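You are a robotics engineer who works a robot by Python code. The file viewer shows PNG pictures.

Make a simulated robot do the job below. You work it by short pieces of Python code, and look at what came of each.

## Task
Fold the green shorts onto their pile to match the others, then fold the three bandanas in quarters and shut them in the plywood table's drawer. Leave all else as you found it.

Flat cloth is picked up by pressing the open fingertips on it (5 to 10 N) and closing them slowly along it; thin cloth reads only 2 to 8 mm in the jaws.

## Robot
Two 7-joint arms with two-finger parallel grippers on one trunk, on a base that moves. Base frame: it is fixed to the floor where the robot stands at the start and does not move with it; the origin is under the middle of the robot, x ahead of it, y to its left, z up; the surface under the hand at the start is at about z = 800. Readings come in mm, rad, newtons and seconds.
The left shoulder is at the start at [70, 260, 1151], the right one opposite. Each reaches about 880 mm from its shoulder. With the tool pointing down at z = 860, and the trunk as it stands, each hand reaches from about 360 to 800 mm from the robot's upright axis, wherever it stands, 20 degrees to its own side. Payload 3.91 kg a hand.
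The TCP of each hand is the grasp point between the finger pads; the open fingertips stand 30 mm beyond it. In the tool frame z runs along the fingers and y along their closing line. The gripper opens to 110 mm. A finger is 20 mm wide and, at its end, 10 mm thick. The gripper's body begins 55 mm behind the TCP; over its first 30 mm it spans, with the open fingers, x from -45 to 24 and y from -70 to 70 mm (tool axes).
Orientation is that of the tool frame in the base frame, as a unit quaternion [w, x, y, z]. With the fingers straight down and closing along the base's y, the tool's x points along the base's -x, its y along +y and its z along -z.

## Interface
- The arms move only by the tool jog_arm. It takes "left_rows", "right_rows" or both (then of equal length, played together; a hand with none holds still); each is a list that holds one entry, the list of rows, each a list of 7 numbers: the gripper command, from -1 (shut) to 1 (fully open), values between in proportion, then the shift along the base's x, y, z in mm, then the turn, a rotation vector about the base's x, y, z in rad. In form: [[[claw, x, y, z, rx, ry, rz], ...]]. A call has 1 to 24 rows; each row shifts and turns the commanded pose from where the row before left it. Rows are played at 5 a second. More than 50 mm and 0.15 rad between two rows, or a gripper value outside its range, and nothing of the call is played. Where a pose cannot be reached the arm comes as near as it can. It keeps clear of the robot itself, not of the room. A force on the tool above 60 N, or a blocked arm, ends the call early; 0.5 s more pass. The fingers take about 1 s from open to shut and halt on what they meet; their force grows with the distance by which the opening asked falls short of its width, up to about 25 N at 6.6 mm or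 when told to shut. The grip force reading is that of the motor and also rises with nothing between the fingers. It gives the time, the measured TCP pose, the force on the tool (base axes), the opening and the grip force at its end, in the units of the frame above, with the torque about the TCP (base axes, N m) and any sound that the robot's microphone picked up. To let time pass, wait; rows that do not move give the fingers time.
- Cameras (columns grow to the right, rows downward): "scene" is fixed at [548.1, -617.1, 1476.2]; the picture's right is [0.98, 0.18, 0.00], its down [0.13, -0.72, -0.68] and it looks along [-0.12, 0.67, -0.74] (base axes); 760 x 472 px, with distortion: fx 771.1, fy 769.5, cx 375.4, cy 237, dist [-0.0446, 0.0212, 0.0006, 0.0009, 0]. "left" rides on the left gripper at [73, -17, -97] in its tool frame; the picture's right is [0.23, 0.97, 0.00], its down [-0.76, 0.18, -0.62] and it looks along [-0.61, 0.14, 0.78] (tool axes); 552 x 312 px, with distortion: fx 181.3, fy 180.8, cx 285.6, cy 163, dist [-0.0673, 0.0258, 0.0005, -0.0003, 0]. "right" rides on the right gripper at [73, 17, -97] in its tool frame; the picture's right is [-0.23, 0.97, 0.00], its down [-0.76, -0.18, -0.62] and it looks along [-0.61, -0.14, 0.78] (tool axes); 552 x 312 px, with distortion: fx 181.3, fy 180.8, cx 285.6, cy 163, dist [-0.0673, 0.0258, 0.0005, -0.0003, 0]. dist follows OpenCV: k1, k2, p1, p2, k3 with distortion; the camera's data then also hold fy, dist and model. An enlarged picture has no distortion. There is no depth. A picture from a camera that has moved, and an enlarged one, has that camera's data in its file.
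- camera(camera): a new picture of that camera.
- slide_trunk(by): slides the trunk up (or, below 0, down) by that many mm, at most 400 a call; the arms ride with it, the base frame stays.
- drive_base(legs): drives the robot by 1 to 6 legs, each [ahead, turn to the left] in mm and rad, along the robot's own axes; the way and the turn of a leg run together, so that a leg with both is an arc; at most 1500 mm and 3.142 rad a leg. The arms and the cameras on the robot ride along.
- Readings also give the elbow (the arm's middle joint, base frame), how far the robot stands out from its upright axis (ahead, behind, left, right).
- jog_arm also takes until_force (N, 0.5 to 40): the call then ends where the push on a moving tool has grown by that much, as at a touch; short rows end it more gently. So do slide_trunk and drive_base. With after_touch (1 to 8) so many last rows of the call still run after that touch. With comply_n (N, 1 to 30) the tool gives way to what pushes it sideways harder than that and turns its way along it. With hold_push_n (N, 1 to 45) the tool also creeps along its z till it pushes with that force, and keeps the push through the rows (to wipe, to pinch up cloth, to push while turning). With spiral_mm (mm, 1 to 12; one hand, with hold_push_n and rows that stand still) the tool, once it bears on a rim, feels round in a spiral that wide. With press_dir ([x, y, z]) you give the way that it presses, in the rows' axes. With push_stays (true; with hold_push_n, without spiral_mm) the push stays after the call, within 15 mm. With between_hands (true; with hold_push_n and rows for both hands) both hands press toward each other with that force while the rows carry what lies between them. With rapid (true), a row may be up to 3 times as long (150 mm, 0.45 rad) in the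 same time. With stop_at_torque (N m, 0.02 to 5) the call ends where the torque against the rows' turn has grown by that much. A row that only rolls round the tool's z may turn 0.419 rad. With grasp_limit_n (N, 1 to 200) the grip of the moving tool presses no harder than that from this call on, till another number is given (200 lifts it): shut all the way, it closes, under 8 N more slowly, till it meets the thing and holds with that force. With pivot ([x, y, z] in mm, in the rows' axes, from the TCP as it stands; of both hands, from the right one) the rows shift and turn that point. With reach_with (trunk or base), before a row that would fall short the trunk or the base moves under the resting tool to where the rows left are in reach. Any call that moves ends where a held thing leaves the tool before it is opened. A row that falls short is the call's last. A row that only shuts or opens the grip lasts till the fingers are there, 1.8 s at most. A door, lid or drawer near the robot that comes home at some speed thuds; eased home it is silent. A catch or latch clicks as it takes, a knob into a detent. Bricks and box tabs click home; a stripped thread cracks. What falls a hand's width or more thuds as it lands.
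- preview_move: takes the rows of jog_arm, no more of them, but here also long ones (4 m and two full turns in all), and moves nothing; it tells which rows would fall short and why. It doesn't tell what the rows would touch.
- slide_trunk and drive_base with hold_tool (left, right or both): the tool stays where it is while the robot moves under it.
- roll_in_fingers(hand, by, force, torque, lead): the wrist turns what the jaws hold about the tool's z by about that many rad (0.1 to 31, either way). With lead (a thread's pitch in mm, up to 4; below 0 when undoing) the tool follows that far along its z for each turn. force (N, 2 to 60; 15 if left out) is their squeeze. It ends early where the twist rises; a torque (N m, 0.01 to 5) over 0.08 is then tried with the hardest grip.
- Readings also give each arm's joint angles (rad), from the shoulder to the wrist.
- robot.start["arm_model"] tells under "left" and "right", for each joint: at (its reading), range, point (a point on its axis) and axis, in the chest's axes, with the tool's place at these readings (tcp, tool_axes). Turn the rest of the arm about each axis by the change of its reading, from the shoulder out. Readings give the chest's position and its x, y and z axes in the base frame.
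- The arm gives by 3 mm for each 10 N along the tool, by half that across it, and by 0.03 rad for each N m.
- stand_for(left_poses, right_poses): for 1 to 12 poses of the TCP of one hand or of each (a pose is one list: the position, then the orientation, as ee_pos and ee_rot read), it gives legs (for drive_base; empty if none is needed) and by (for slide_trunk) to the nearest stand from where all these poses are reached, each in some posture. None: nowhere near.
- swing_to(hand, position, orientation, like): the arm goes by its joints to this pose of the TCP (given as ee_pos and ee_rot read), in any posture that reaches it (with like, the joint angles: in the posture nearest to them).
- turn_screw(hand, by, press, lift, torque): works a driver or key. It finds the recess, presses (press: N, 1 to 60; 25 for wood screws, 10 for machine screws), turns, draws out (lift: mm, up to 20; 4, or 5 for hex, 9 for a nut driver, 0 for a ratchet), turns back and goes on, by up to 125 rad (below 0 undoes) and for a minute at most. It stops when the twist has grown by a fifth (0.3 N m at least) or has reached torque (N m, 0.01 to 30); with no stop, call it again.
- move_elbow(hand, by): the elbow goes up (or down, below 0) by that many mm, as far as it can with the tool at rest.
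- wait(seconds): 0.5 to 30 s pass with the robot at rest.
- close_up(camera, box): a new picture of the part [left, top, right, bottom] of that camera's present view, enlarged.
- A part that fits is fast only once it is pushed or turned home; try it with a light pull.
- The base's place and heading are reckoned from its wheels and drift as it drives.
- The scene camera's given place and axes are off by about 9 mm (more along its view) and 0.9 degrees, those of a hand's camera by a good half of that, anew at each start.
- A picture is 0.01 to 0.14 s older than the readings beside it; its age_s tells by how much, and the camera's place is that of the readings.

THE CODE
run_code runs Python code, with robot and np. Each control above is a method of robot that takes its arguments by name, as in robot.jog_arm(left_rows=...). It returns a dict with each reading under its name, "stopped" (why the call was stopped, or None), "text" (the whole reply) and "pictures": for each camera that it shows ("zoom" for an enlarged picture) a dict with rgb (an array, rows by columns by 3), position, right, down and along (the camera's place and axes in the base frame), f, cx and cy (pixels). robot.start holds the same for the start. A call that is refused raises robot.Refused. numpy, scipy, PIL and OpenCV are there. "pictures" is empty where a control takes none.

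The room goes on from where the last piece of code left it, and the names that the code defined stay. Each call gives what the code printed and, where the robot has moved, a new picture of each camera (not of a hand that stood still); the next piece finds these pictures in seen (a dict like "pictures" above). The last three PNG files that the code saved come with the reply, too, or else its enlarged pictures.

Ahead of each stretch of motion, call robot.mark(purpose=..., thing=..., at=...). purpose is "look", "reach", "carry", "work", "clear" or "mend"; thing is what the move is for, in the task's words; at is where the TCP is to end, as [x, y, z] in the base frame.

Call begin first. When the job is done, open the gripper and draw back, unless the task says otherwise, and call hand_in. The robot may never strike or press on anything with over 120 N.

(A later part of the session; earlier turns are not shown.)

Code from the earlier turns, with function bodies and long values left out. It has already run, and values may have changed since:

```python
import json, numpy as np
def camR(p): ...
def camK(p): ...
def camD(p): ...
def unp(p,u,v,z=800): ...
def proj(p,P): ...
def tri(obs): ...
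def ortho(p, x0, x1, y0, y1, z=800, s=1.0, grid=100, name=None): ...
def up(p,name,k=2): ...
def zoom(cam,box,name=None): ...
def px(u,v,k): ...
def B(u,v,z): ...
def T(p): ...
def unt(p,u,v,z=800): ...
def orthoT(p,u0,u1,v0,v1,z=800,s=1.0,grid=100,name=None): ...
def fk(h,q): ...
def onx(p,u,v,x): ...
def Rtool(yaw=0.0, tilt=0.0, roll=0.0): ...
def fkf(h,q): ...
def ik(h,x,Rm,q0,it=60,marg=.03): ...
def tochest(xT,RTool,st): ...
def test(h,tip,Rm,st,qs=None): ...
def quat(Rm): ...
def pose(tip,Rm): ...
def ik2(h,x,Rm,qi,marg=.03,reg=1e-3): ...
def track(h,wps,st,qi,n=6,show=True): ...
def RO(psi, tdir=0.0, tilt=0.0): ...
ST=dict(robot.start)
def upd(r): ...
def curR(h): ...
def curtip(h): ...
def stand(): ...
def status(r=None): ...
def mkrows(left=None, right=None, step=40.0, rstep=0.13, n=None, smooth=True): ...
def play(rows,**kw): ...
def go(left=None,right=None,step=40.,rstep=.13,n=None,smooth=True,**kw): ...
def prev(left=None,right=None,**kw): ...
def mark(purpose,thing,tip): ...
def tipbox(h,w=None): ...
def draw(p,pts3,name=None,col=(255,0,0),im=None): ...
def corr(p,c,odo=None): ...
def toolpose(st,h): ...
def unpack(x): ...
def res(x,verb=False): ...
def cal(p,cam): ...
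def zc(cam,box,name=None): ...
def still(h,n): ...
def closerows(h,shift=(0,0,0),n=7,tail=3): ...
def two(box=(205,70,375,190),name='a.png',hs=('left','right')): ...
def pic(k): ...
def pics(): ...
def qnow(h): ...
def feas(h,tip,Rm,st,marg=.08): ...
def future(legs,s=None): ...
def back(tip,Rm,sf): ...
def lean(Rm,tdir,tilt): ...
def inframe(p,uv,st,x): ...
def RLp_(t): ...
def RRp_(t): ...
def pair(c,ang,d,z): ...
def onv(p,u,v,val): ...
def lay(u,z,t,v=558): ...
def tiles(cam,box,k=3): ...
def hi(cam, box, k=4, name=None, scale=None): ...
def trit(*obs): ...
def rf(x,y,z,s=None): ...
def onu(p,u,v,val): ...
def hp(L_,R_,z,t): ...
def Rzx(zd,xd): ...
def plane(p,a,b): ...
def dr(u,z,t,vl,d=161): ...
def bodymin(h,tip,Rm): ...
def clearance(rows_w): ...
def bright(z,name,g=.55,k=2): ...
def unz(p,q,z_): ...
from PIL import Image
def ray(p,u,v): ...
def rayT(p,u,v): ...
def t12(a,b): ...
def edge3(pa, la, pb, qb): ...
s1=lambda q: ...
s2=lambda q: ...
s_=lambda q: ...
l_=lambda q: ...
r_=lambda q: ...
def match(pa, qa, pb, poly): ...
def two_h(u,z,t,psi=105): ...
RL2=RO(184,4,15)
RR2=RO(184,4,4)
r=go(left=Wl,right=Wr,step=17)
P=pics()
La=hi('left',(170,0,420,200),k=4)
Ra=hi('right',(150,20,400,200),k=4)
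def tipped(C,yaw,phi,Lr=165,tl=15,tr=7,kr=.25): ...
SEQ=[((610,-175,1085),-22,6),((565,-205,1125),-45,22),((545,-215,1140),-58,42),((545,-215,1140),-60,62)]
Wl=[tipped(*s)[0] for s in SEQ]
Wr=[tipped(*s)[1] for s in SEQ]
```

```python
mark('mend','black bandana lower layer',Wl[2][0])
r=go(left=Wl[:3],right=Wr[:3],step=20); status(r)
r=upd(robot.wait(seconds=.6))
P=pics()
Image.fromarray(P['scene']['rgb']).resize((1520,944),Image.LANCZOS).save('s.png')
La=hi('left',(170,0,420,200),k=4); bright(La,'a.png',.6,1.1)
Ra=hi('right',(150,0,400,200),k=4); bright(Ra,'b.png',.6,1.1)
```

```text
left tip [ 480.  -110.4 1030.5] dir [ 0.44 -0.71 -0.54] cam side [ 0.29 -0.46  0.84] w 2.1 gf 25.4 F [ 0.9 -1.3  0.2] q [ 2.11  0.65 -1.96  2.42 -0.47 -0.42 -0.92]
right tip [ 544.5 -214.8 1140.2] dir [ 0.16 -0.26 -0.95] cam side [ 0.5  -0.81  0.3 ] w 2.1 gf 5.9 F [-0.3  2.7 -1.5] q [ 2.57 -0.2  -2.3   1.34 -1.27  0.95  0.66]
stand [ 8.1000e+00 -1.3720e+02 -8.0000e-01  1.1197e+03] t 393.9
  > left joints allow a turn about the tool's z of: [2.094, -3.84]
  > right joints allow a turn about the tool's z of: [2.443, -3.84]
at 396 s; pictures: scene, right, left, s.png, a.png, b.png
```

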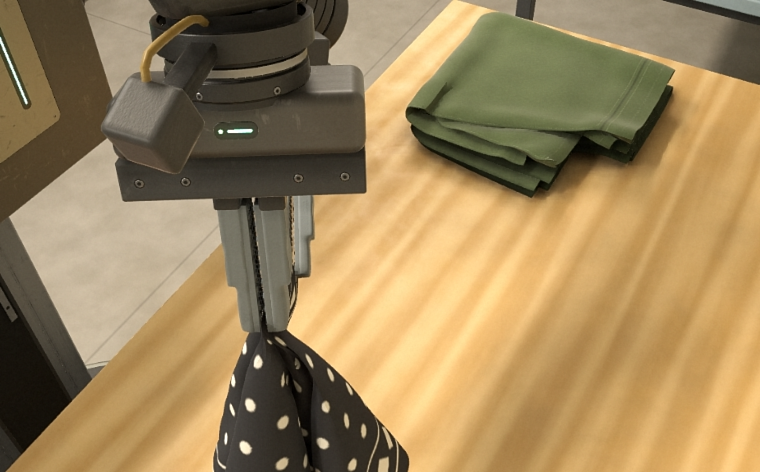

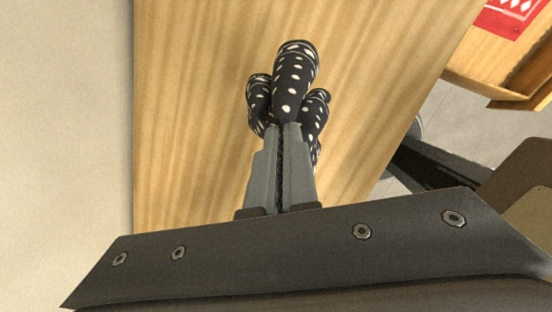

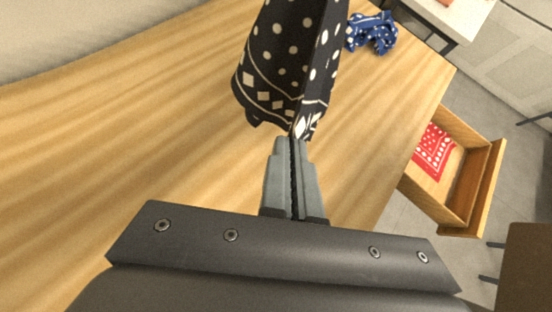

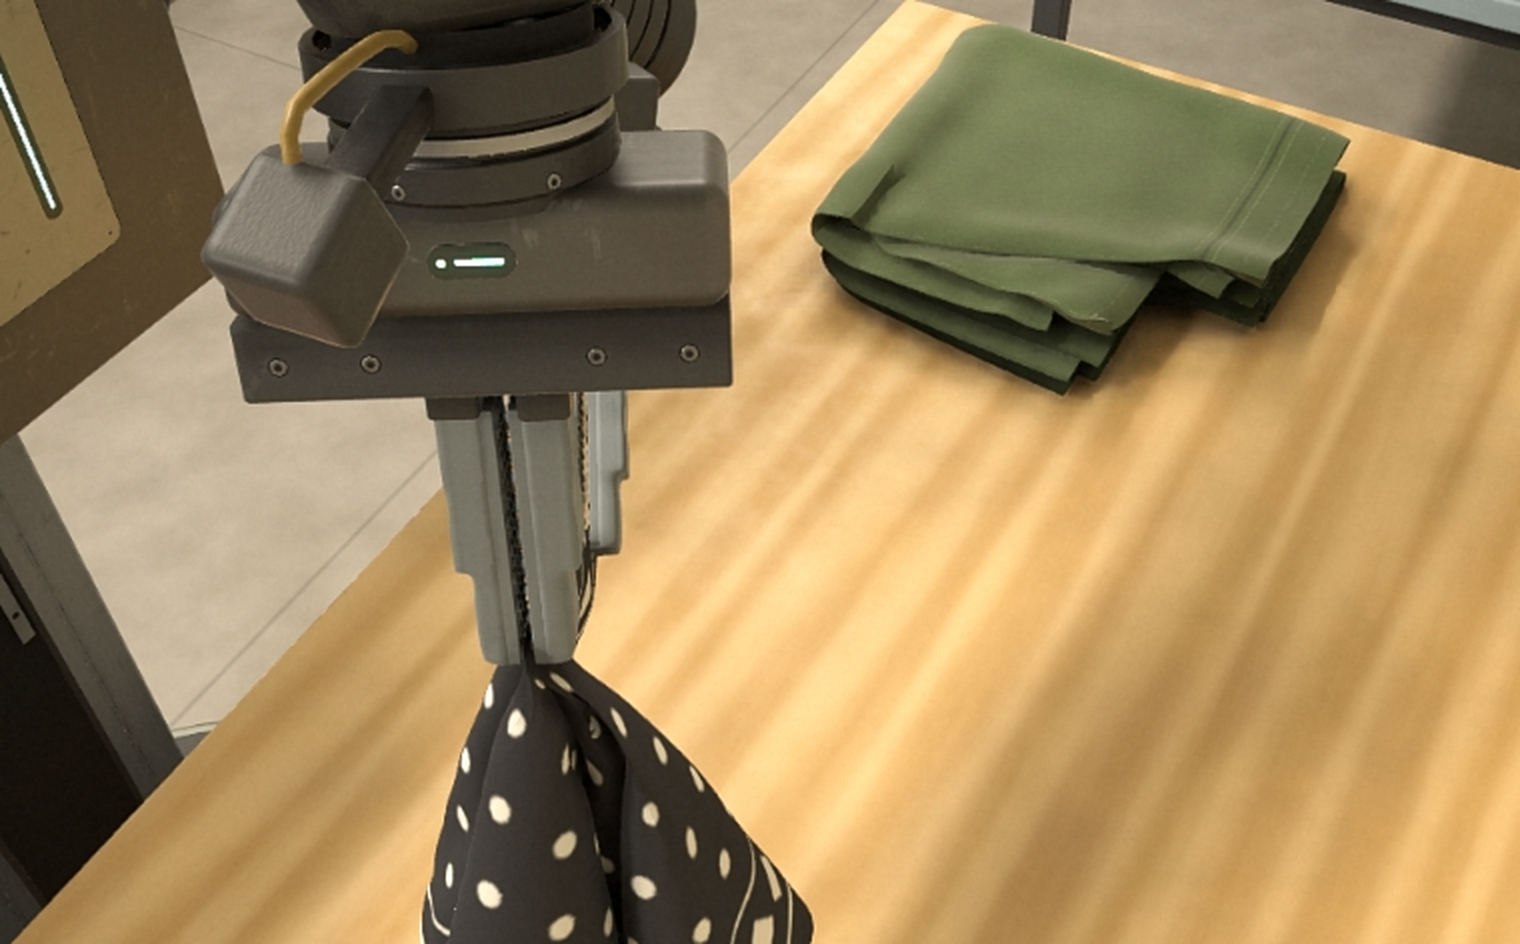

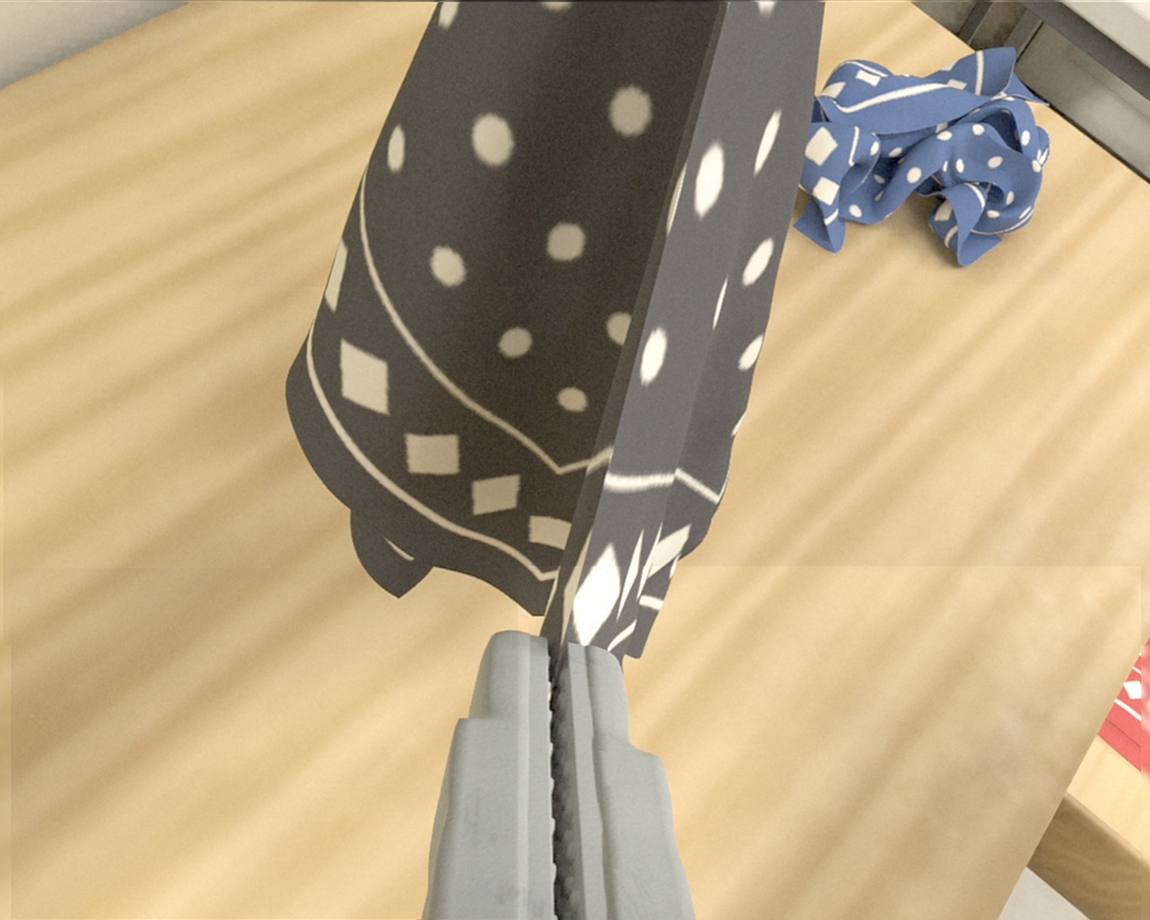

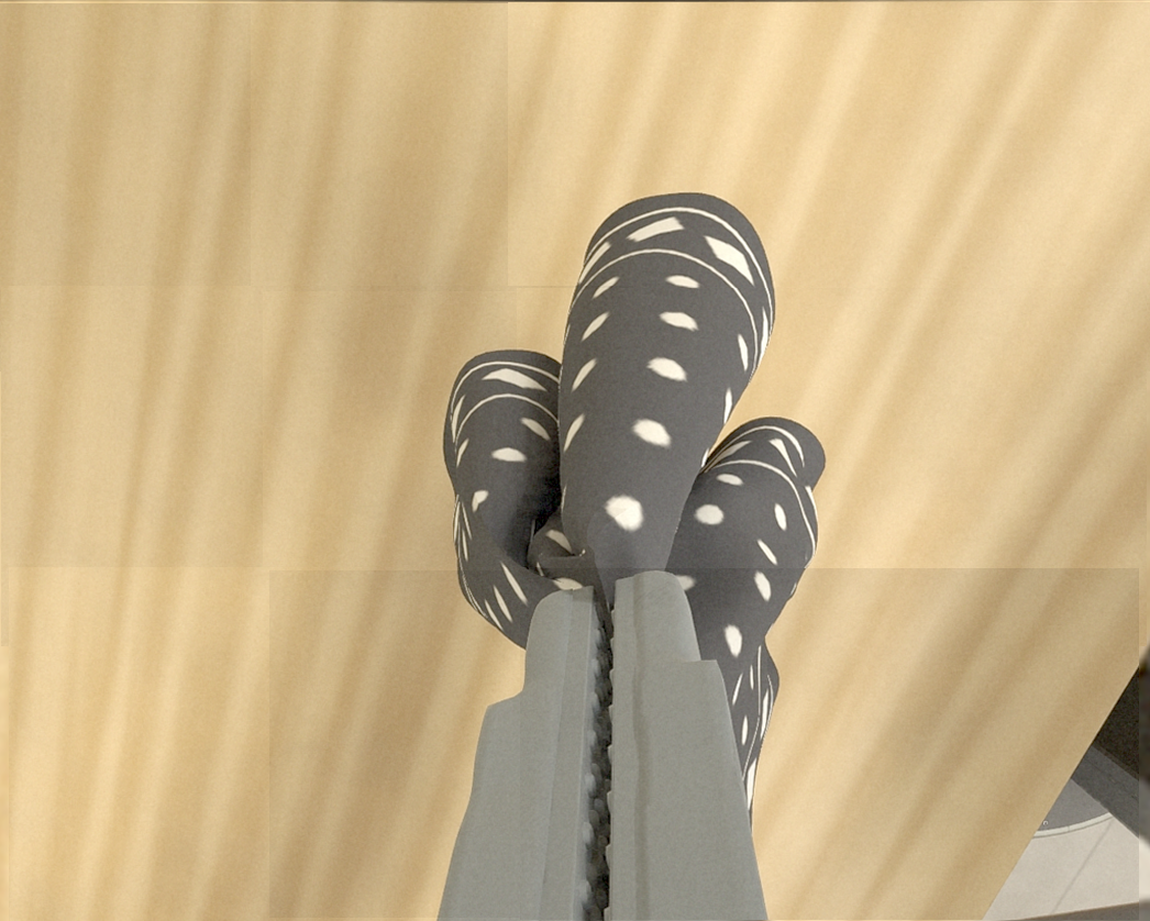

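```python
Wl=[((478,-88,1100),RO(122,-58,30),0),((478,-72,1150),RO(125,-55,8),0)]
Wr=[((538,-208,1122),RO(125,-55,12),0),((528,-196,1075),RO(128,-50,6),0)]
prev(left=Wl,right=Wr)
RB=Rzx((.2,.98,0),(0,0,1))
Wl2=[((480,-55,1150),RO(195,-60,10),0),((480,-40,1150),RO(268,-85,14),0)]
Wr2=[((520,-225,1095),RO(170,60,12),36),((490,-245,1030),lean(RO(235),80,45),55),((455,-225,985),RB,70)]
st=stand()
track('left',[(a,b) for a,b,c in Wl+Wl2],st,qnow('left')); track('right',[(a,b) for a,b,c in Wr+Wr2],st,qnow('right'));
```

```text
7 rows: every row is in reach
left [ 478  -88 1100] err 0 worst 0 [ 2.46  0.46 -1.94  2.1  -0.76  0.35 -0.72] elbow [299. 404. 266.]
left [ 478  -72 1150] err 0 worst 0 [ 2.61  0.2  -2.06  1.72 -0.99  0.88 -0.9 ] elbow [274. 308. 317.]
left [ 480  -55 1150] err 0 worst 0 [ 2.51  0.29 -1.9   1.74 -1.18  0.81  0.24] elbow [296. 342. 294.]
left [ 480  -40 1150] err 0 worst 0 [ 2.39  0.39 -1.74  1.71 -1.32  0.79  1.43] elbow [321. 377. 260.]
right [ 538 -208 1122] err 0 worst 0 [ 2.52 -0.13 -2.23  1.39 -1.22  0.91  0.69] elbow [ 301. -188.  293.]
right [ 528 -196 1075] err 0 worst 0 [ 2.43 -0.03 -2.13  1.51 -1.14  0.81  0.79] elbow [ 330. -220.  274.]
right [ 520 -225 1095] err 0 worst 0 [ 2.48  0.25 -2.12  1.74 -0.89  0.72  0.19] elbow [ 312. -328.  284.]
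right [ 490 -245 1030] err 0 worst 0 [ 2.26  0.75 -2.16  2.12 -0.4   0.34 -0.95] elbow [ 308. -499.  174.]
right [ 455 -225  985] err 0 worst 0 [ 1.57  0.98 -2.16  2.22  0.41  0.21 -1.92] elbow [ 302. -560.  -17.]
at 396 s; pictures: scene
```

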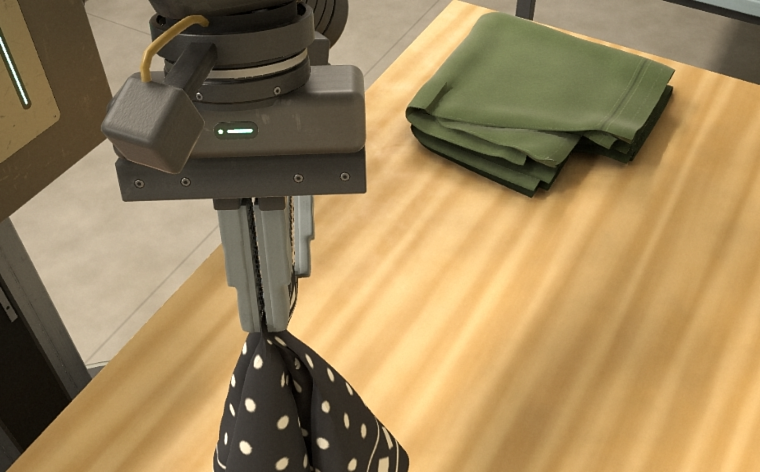

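```python
Wl=[((477,-90,1085),RO(122,-58,36),0),((476,-72,1125),RO(122,-60,18),0)]
Wr=[((543,-220,1128),RO(124,-58,10),0),((540,-218,1108),RO(126,-58,0),0)]
prev(left=Wl,right=Wr)
mark('mend','black bandana',(480,-40,1300))
r=go(left=Wl,right=Wr,step=24); status(r)
r=play({'right':[[30/55-1,0,0,0,0,0,0]]}); print(ST['right_width'])
r=upd(robot.slide_trunk(by=150)); status(r)
P=pics()
Image.fromarray(P['scene']['rgb']).resize((1520,944),Image.LANCZOS).save('s.png')
La=hi('left',(170,0,420,200),k=4); bright(La,'a.png',.6,1.1)
Ra=hi('right',(150,0,400,220),k=4); bright(Ra,'b.png',.6,1.1)
```

```text
6 rows: every row is in reach
left tip [ 475.9  -71.2 1124.1] dir [ 0.15 -0.27 -0.95] cam side [ 0.5  -0.81  0.31] w 2.1 gf 25.1 F [-0.   0.3 -0.7] q [ 2.54  0.36 -1.98  1.93 -0.88  0.65 -0.81]
right tip [ 540.4 -216.7 1108.6] dir [ 0.    0.01 -1.  ] cam side [ 0.59 -0.81 -0.  ] w 2.1 gf 6.3 F [-0.1  0.8 -0.2] q [ 2.45  0.02 -2.17  1.41 -1.17  0.95  0.68]
stand [ 8.100e+00 -1.372e+02 -8.000e-01  1.120e+03] t 397.4
  > left joints allow a turn about the tool's z of: [2.269, -3.84]
  > right joints allow a turn about the tool's z of: [2.443, -4.014]
30.0
left tip [ 476.4  -72.4 1273.3] dir [ 0.15 -0.27 -0.95] cam side [ 0.5  -0.81  0.31] w 2.1 gf 25.0 F [ 0.2  0.1 -0.7] q [ 2.55  0.36 -1.99  1.93 -0.86  0.65 -0.81]
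right tip [ 541.2 -217.3 1257.8] dir [ 0.    0.01 -1.  ] cam side [ 0.59 -0.81 -0.  ] w 30.0 gf 0.1 F [-0.1  1.  -0.2] q [ 2.45  0.02 -2.18  1.42 -1.15  0.95  0.68]
stand [ 8.1000e+00 -1.3720e+02 -8.0000e-01  1.2697e+03] t 400.9
at 403 s; pictures: scene, right, left, s.png, a.png, b.png
```

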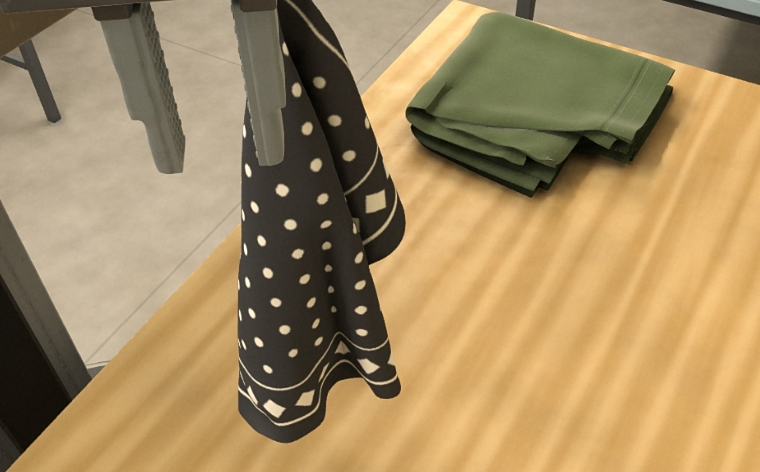

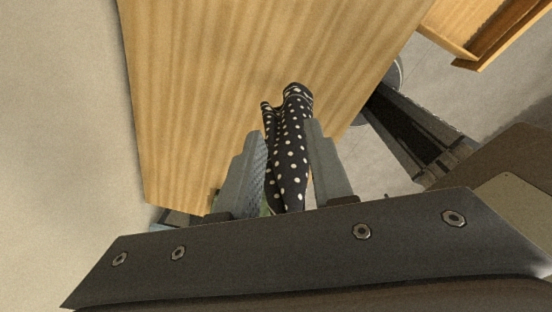

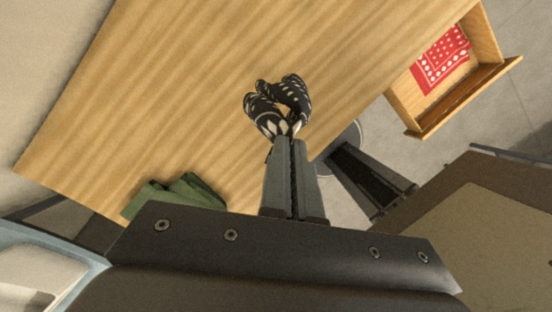

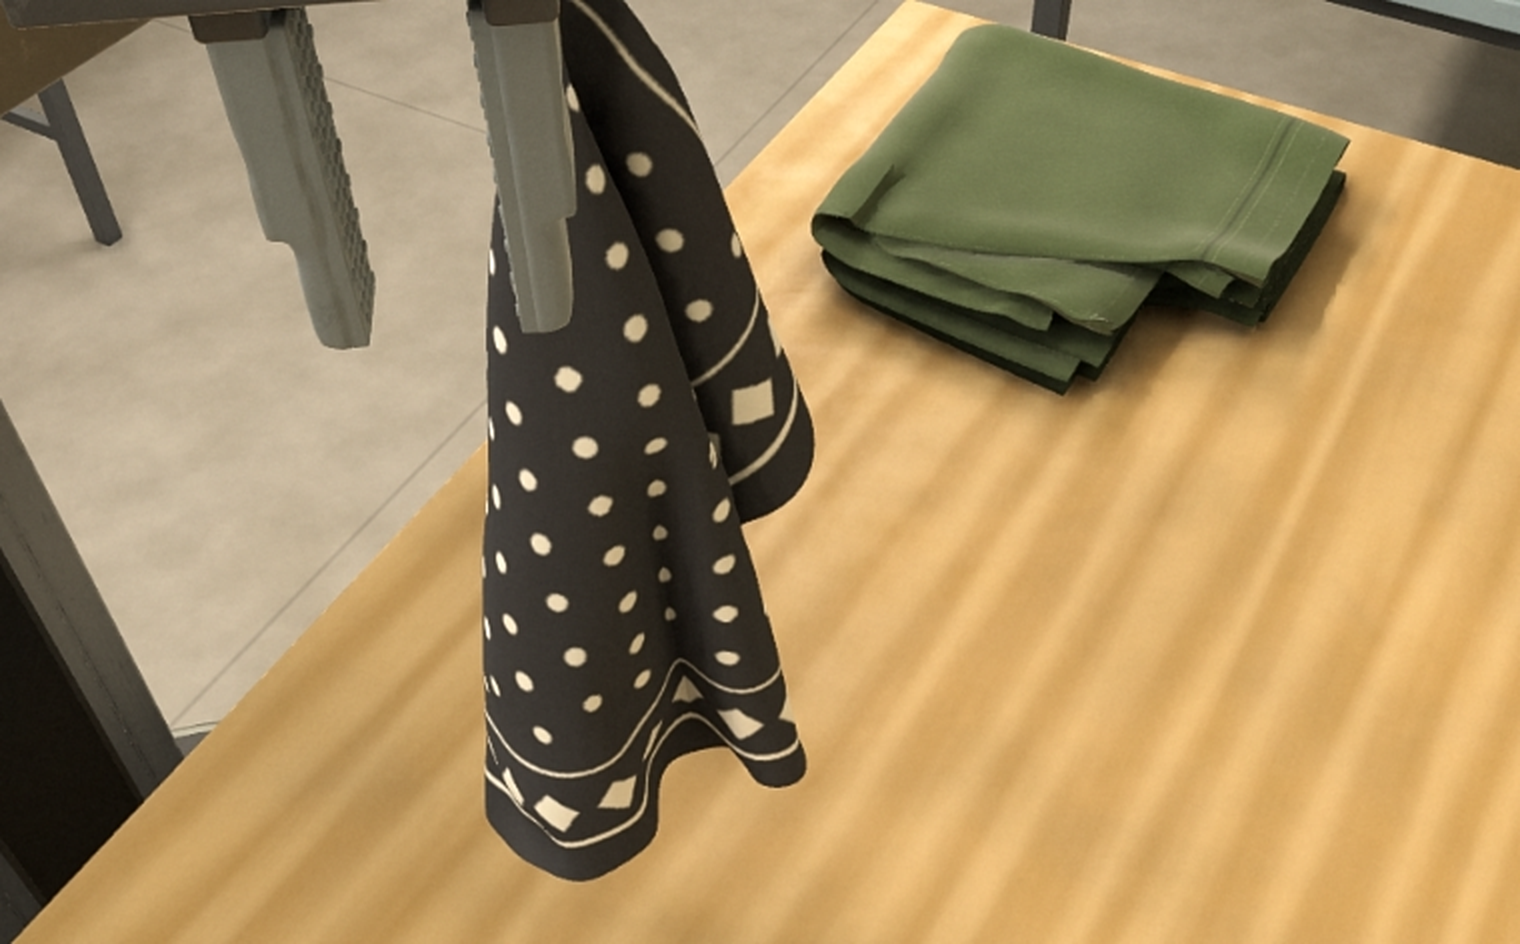

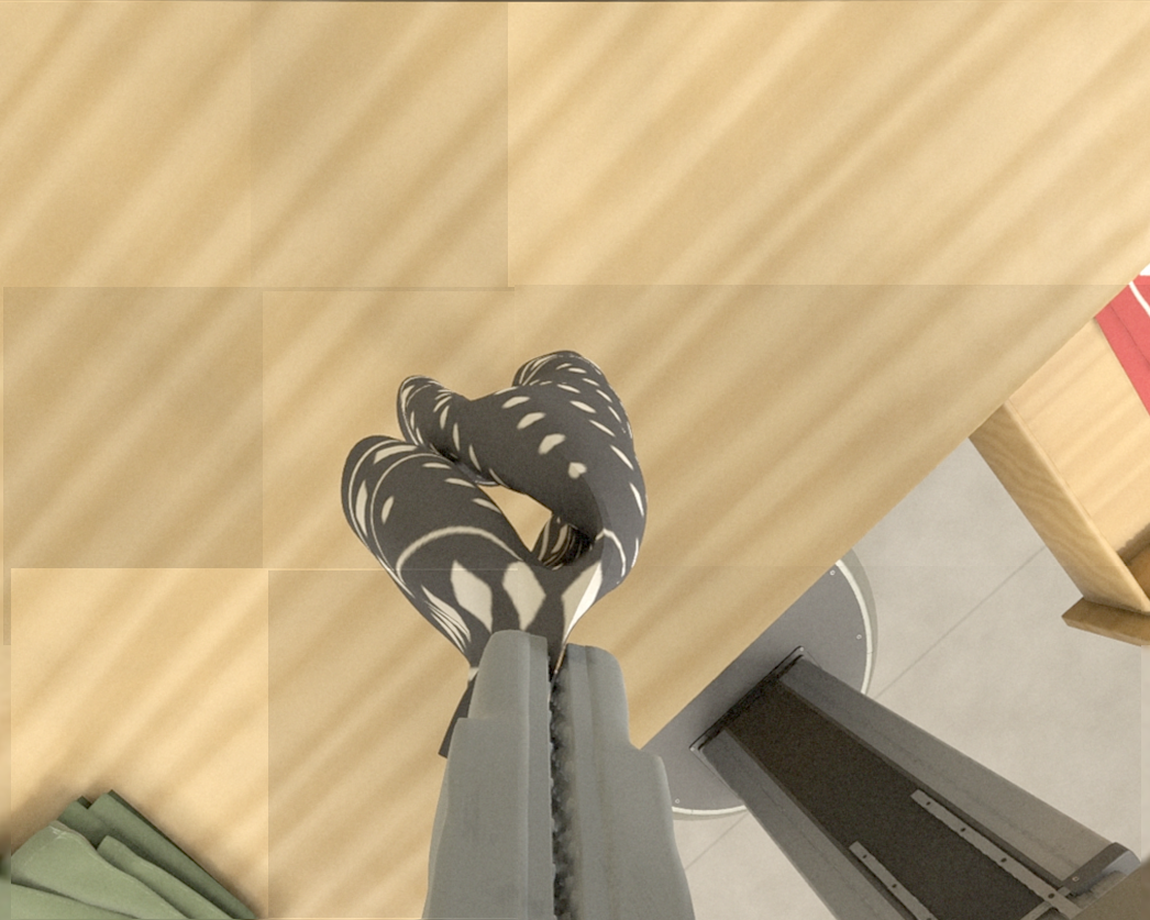

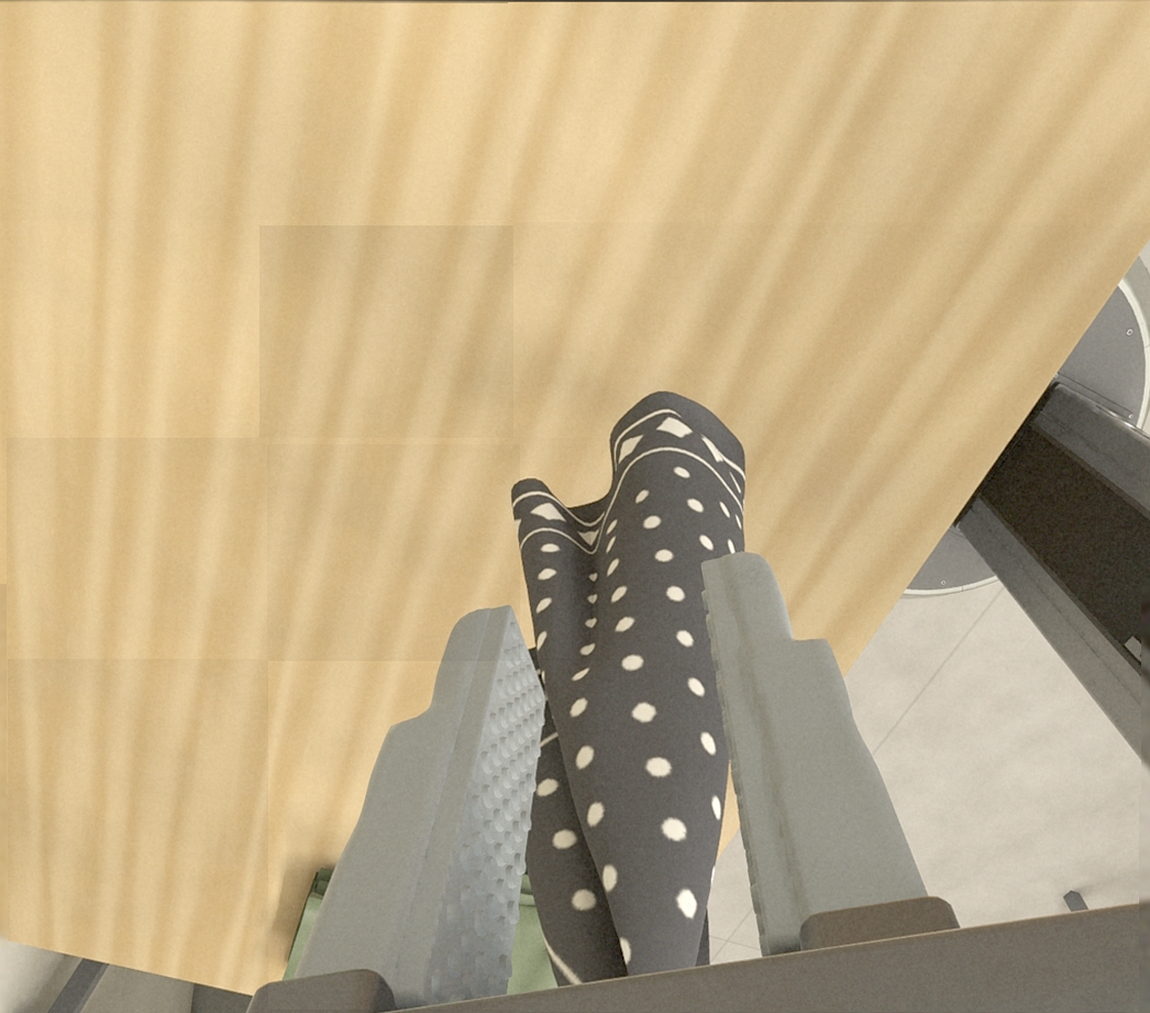

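```python
Wl2=[((478,-65,1276),RO(165,-65,16),0),((480,-55,1278),RO(215,-75,15),0),((480,-48,1280),RO(268,-88,14),0)]
Wr2=[((528,-240,1235),RO(175,60,12),40),((495,-252,1170),lean(RO(235),80,45),55),((458,-225,1112),RB,70)]
prev(left=Wl2,right=Wr2)
mark('reach','black bandana corners',(480,-60,1110))
r=go(left=Wl2,right=Wr2,step=26,rstep=.13); status(r)
r=upd(robot.wait(seconds=1.5))
S7=hi('scene',(200,0,460,330),k=3); bright(S7,'s.png',.55,1.1)
Ra=hi('right',(190,0,370,180),k=5); bright(Ra,'b.png',.55,1.1)
```

```text
23 rows: every row is in reach
left tip [ 479.4  -47.8 1280.7] dir [ 0.   -0.24 -0.97] cam side [ 0.04  0.97 -0.24] w 2.1 gf 24.5 F [ 0.2  0.2 -0.6] q [ 2.39  0.39 -1.79  1.76 -1.22  0.78  1.5 ]
right tip [ 457.2 -225.  1113.1] dir [0.2  0.98 0.01] cam side [-0.   -0.01  1.  ] w 71.0 gf 0.0 F [-1.1 -1.2 -1.8] q [ 1.48  0.97 -2.13  2.2   0.42  0.23 -1.98]
stand [ 8.1000e+00 -1.3720e+02 -8.0000e-01  1.2702e+03] t 408.3
  > left joints allow a turn about the tool's z of: [4.712, -1.571]
  > right joints allow a turn about the tool's z of: [4.887, -1.047]
at 410 s; pictures: scene, right, left, s.png, b.png
```

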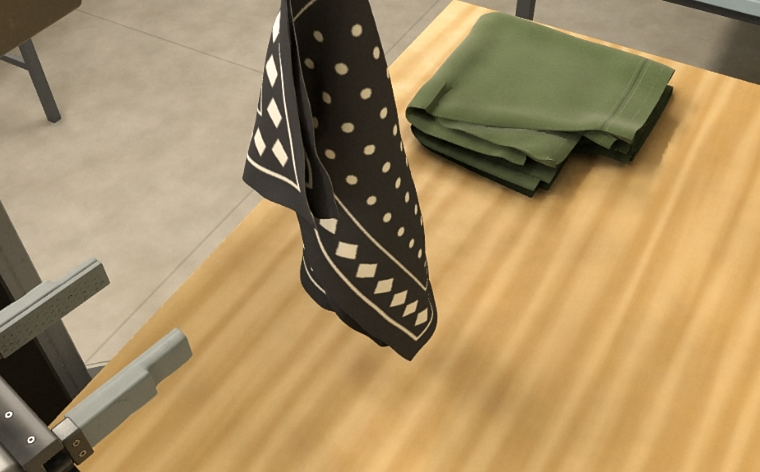

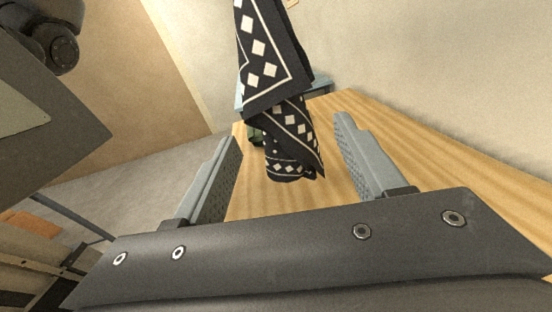

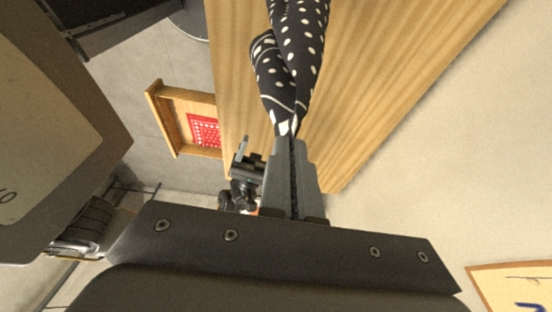

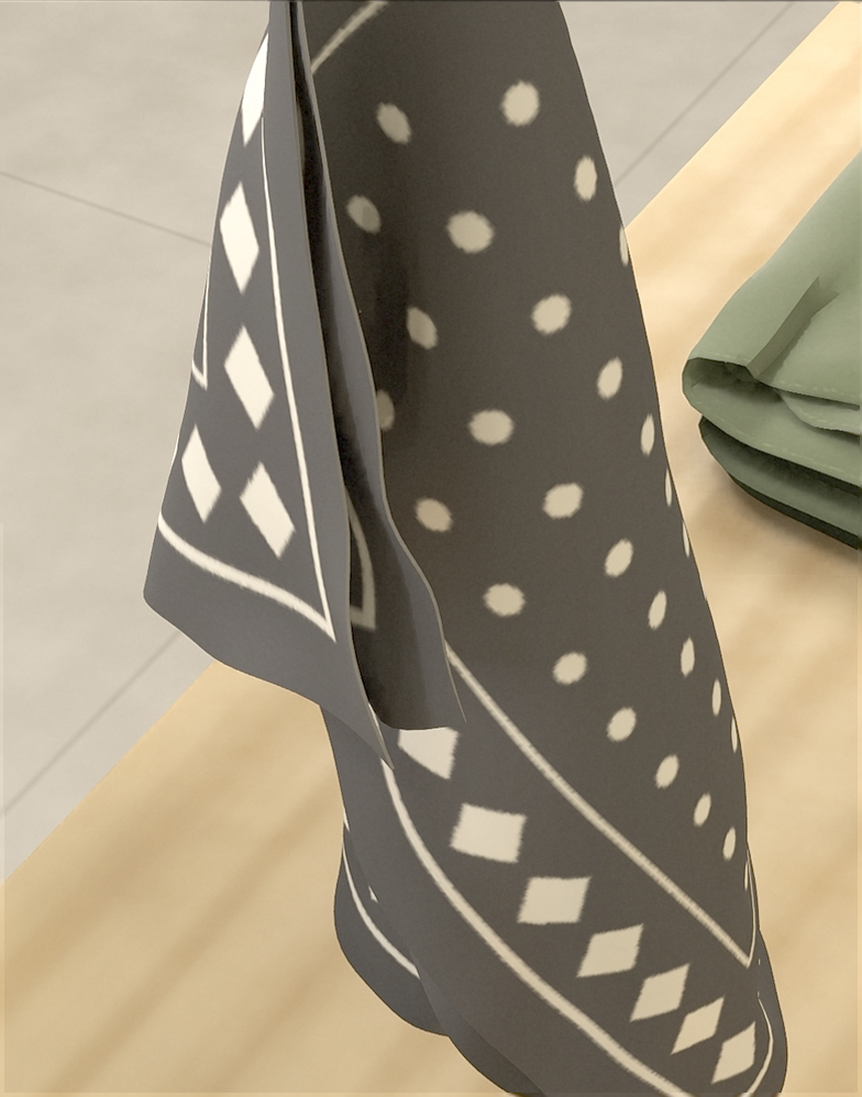

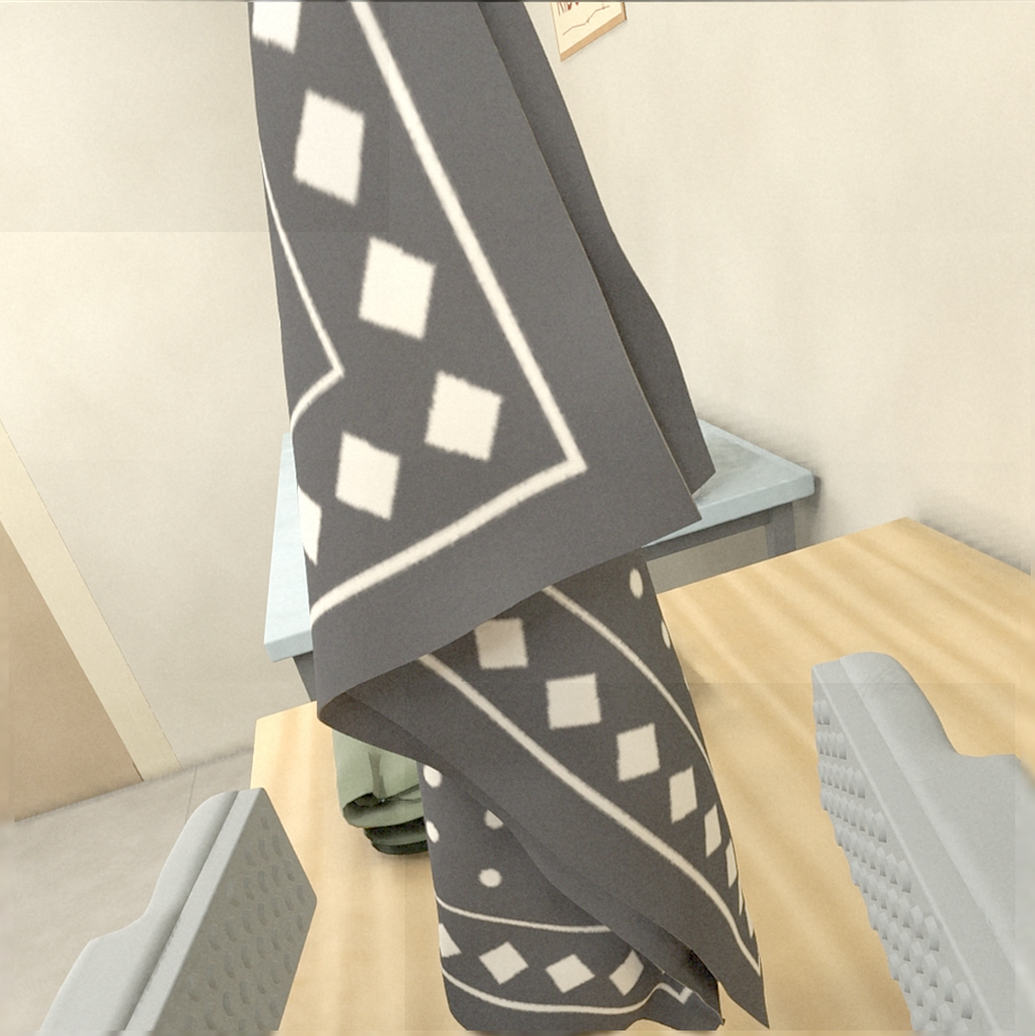

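```python
s_=lambda q:(S7,q[0]/1.1,q[1]/1.1); r_=lambda q:(Ra,q[0]/1.1,q[1]/1.1)
for n,a,b in[('tip1',(394,768),(702,518)),('tip2',(466,722),(715,471)),('line1',(334,638),(585,468)),('d1',(268,508),(463,416)),('d2',(201,473),(367,476)),('inner',(206,386),(343,374)),('dup',(249,377),(396,288)),('dup2',(239,238),(329,147)),('turn',(143,595),(318,715))]:
    print(n,trit(s_(a),r_(b)))
```

```text
tip1 (array([ 515.3, -118. , 1107.4]), array([2.1, 2.1]))
tip2 (array([ 523.7, -104.3, 1112.5]), array([2.1, 2.1]))
line1 (array([ 493.9, -105.7, 1121.9]), array([1.8, 1.8]))
d1 (array([ 471.4,  -94.3, 1137.3]), array([1.7, 1.7]))
d2 (array([ 447. ,  -85.3, 1129.6]), array([1.9, 1.9]))
inner (array([ 448.8,  -81.9, 1150.5]), array([1.6, 1.6]))
dup (array([ 465. ,  -87.8, 1163.2]), array([1.6, 1.6]))
dup2 (array([ 460. ,  -79.8, 1188.9]), array([1.5, 1.5]))
turn (array([ 414.7,  -75.3, 1073.3]), array([3.4, 3.4]))
at 410 s; pictures: none, as the robot has not moved
```

```python
Wl=[((515,-40,1280),RO(203,-140,12),0)]
RB3=Rzx((0,.97,-.25),(0,.25,.97))
Wr=[((466,-190,1135),RB3,44)]
prev(left=Wl,right=Wr)
r=go(left=Wl,right=Wr,rstep=.11); status(r)
r=upd(robot.wait(seconds=2.0))
S7=hi('scene',(120,0,380,300),k=3); bright(S7,'s.png',.55,1.1)
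Ra=hi('right',(190,0,370,180),k=5); bright(Ra,'b.png',.55,1.1)
```

```text
9 rows: every row is in reach
left tip [ 515.3  -40.  1280.5] dir [-0.16 -0.14 -0.98] cam side [ 0.91  0.38 -0.2 ] w 2.1 gf 25.3 F [ 0.3  0.4 -0.3] q [ 2.48  0.14 -2.21  1.44 -1.13  1.14  0.11]
right tip [ 466.4 -190.4 1134.7] dir [-0.    0.97 -0.26] cam side [0.   0.26 0.97] w 43.0 gf 0.0 F [-1.4 -0.8 -1.7] q [ 1.77  0.83 -2.11  2.11  0.1   0.33 -1.75]
stand [ 8.1000e+00 -1.3720e+02 -8.0000e-01  1.2697e+03] t 413.3
  > left joints allow a turn about the tool's z of: [3.491, -2.967]
  > right joints allow a turn about the tool's z of: [4.712, -1.222]
at 416 s; pictures: scene, right, left, s.png, b.png
```

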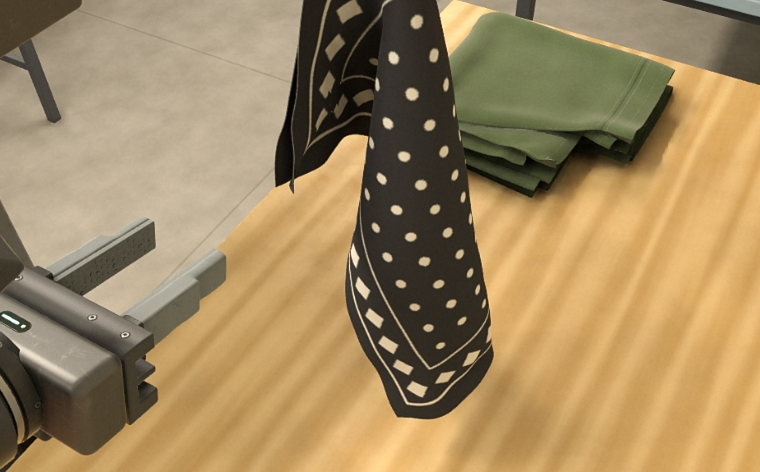

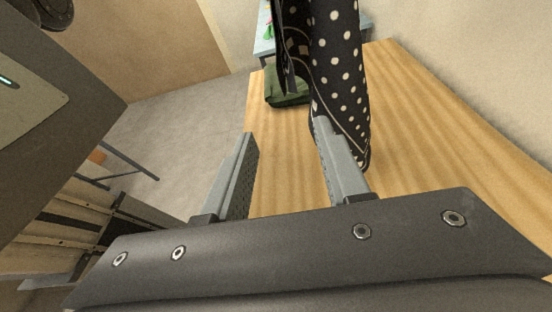

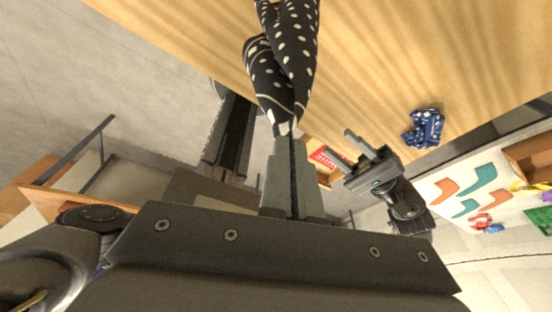

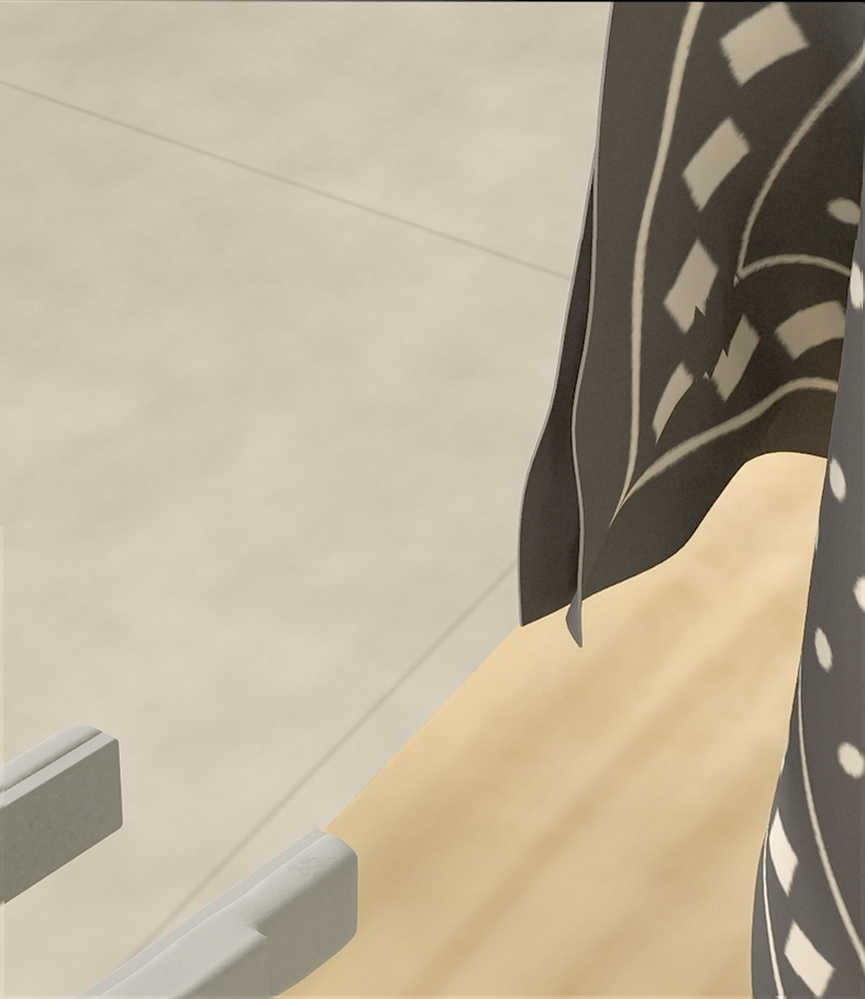

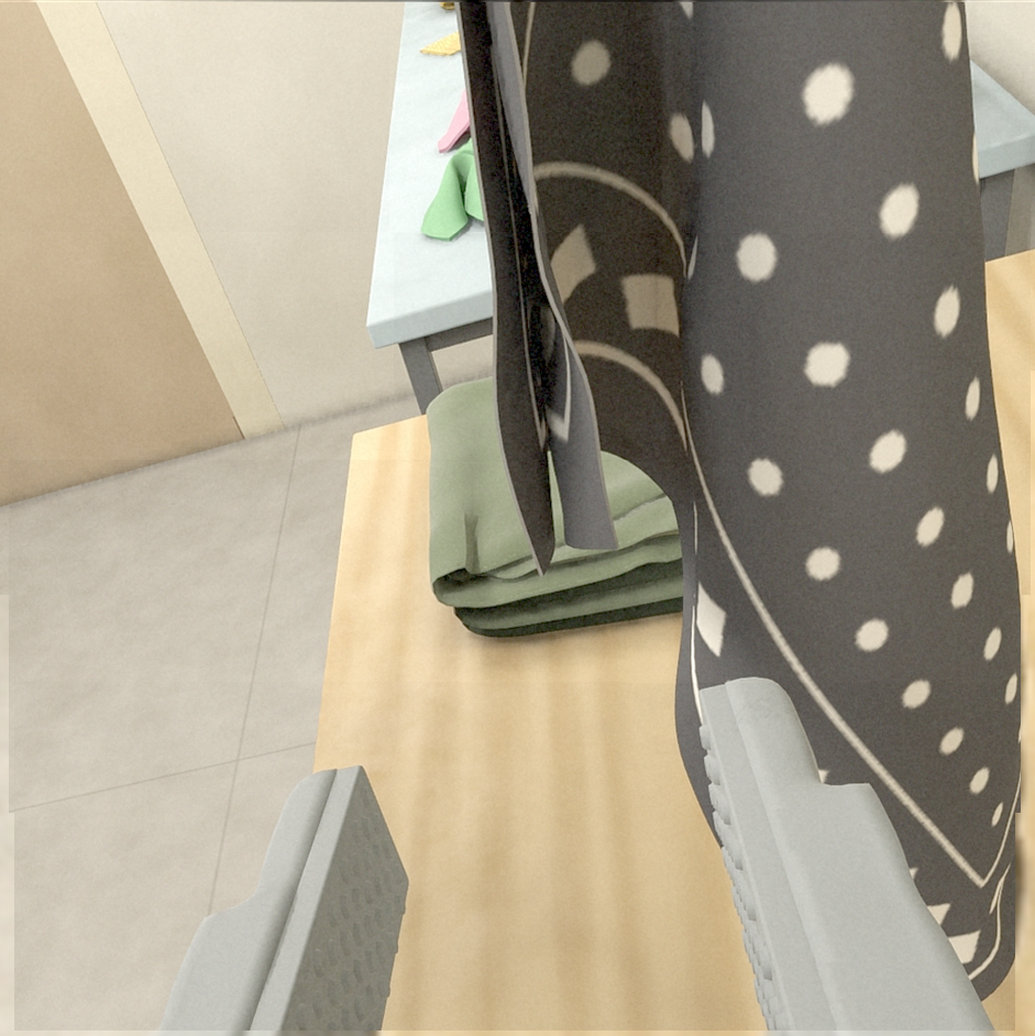

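```python
s_=lambda q:(S7,q[0]/1.1,q[1]/1.1); r_=lambda q:(Ra,q[0]/1.1,q[1]/1.1)
for n,a,b in[('tip1',(521,626),(542,574)),('tip2',(582,647),(618,548)),('line2',(612,525),(566,440))]:
    print(n,trit(s_(a),r_(b)))
polyS=[(q[0]/1.1,q[1]/1.1) for q in[(521,626),(519,520),(528,465),(555,400),(575,250),(597,140),(612,0)]]
for q in[(520,505),(497,420),(494,300),(478,150),(459,5)]: print('e1',match(Ra,(q[0]/1.1,q[1]/1.1),S7,polyS))
polyS=[(q[0]/1.1,q[1]/1.1) for q in[(582,647),(582,520),(573,420),(591,310),(597,140),(612,0)]]
for q in[(606,480),(594,400),(556,310),(535,220)]: print('e2',match(Ra,(q[0]/1.1,q[1]/1.1),S7,polyS))
```

```text
tip1 (array([ 464.8,  -95.2, 1103.8]), array([2.3, 2.3]))
tip2 (array([ 481.5,  -96.2, 1106.4]), array([2., 2.]))
line2 (array([ 474.9,  -74. , 1120.1]), array([2., 2.]))
e1 [array([ 462.3,  -88.6, 1118.5])]
e1 [array([ 461.7,  -82.4, 1133.5])]
e1 [array([ 466.4,  -76. , 1152. ])]
e1 [array([ 469.7,  -73.5, 1173.9])]
e1 [array([ 471.8,  -69.5, 1191.6])]
e2 [array([ 480.6,  -92. , 1121.1])]
e2 [array([ 481.2,  -91.1, 1136.5])]
e2 [array([ 477.6,  -86.1, 1151.3])]
e2 [array([ 477. ,  -81.2, 1164.1])]
at 416 s; pictures: none, as the robot has not moved
```

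```python
RB4=Rzx((-.02,.96,-.28),(0,.28,.96))
W=[((472,-120,1129),RB4,40),((471,-64,1113.5),RB4,40)]
prev(right=W)
r=go(right=W,step=18); status(r)
Ra=hi('right',(220,50,350,210),k=6); bright(Ra,'b.png',.55,1.1)
S7=zc('scene',(220,90,380,230)); bright(S7,'s.png',.55,1.4)
```

```text
4 rows: every row is in reach
left tip [ 515.5  -40.7 1280.2] dir [-0.16 -0.14 -0.98] cam side [ 0.91  0.38 -0.2 ] w 2.1 gf 24.6 F [ 0.3  0.2 -0.4] q [ 2.48  0.14 -2.22  1.45 -1.1   1.14  0.13]
right tip [ 470.8  -63.9 1113.6] dir [-0.02  0.96 -0.28] cam side [0.   0.28 0.96] w 39.9 gf 0.1 F [-1.3 -0.8 -1.7] q [ 1.69  0.49 -2.05  2.    0.14  0.1  -1.67]
stand [ 8.1000e+00 -1.3720e+02 -8.0000e-01  1.2702e+03] t 418.3
  > right joints allow a turn about the tool's z of: [4.712, -1.396]
at 419 s; pictures: scene, right, b.png, s.png
```

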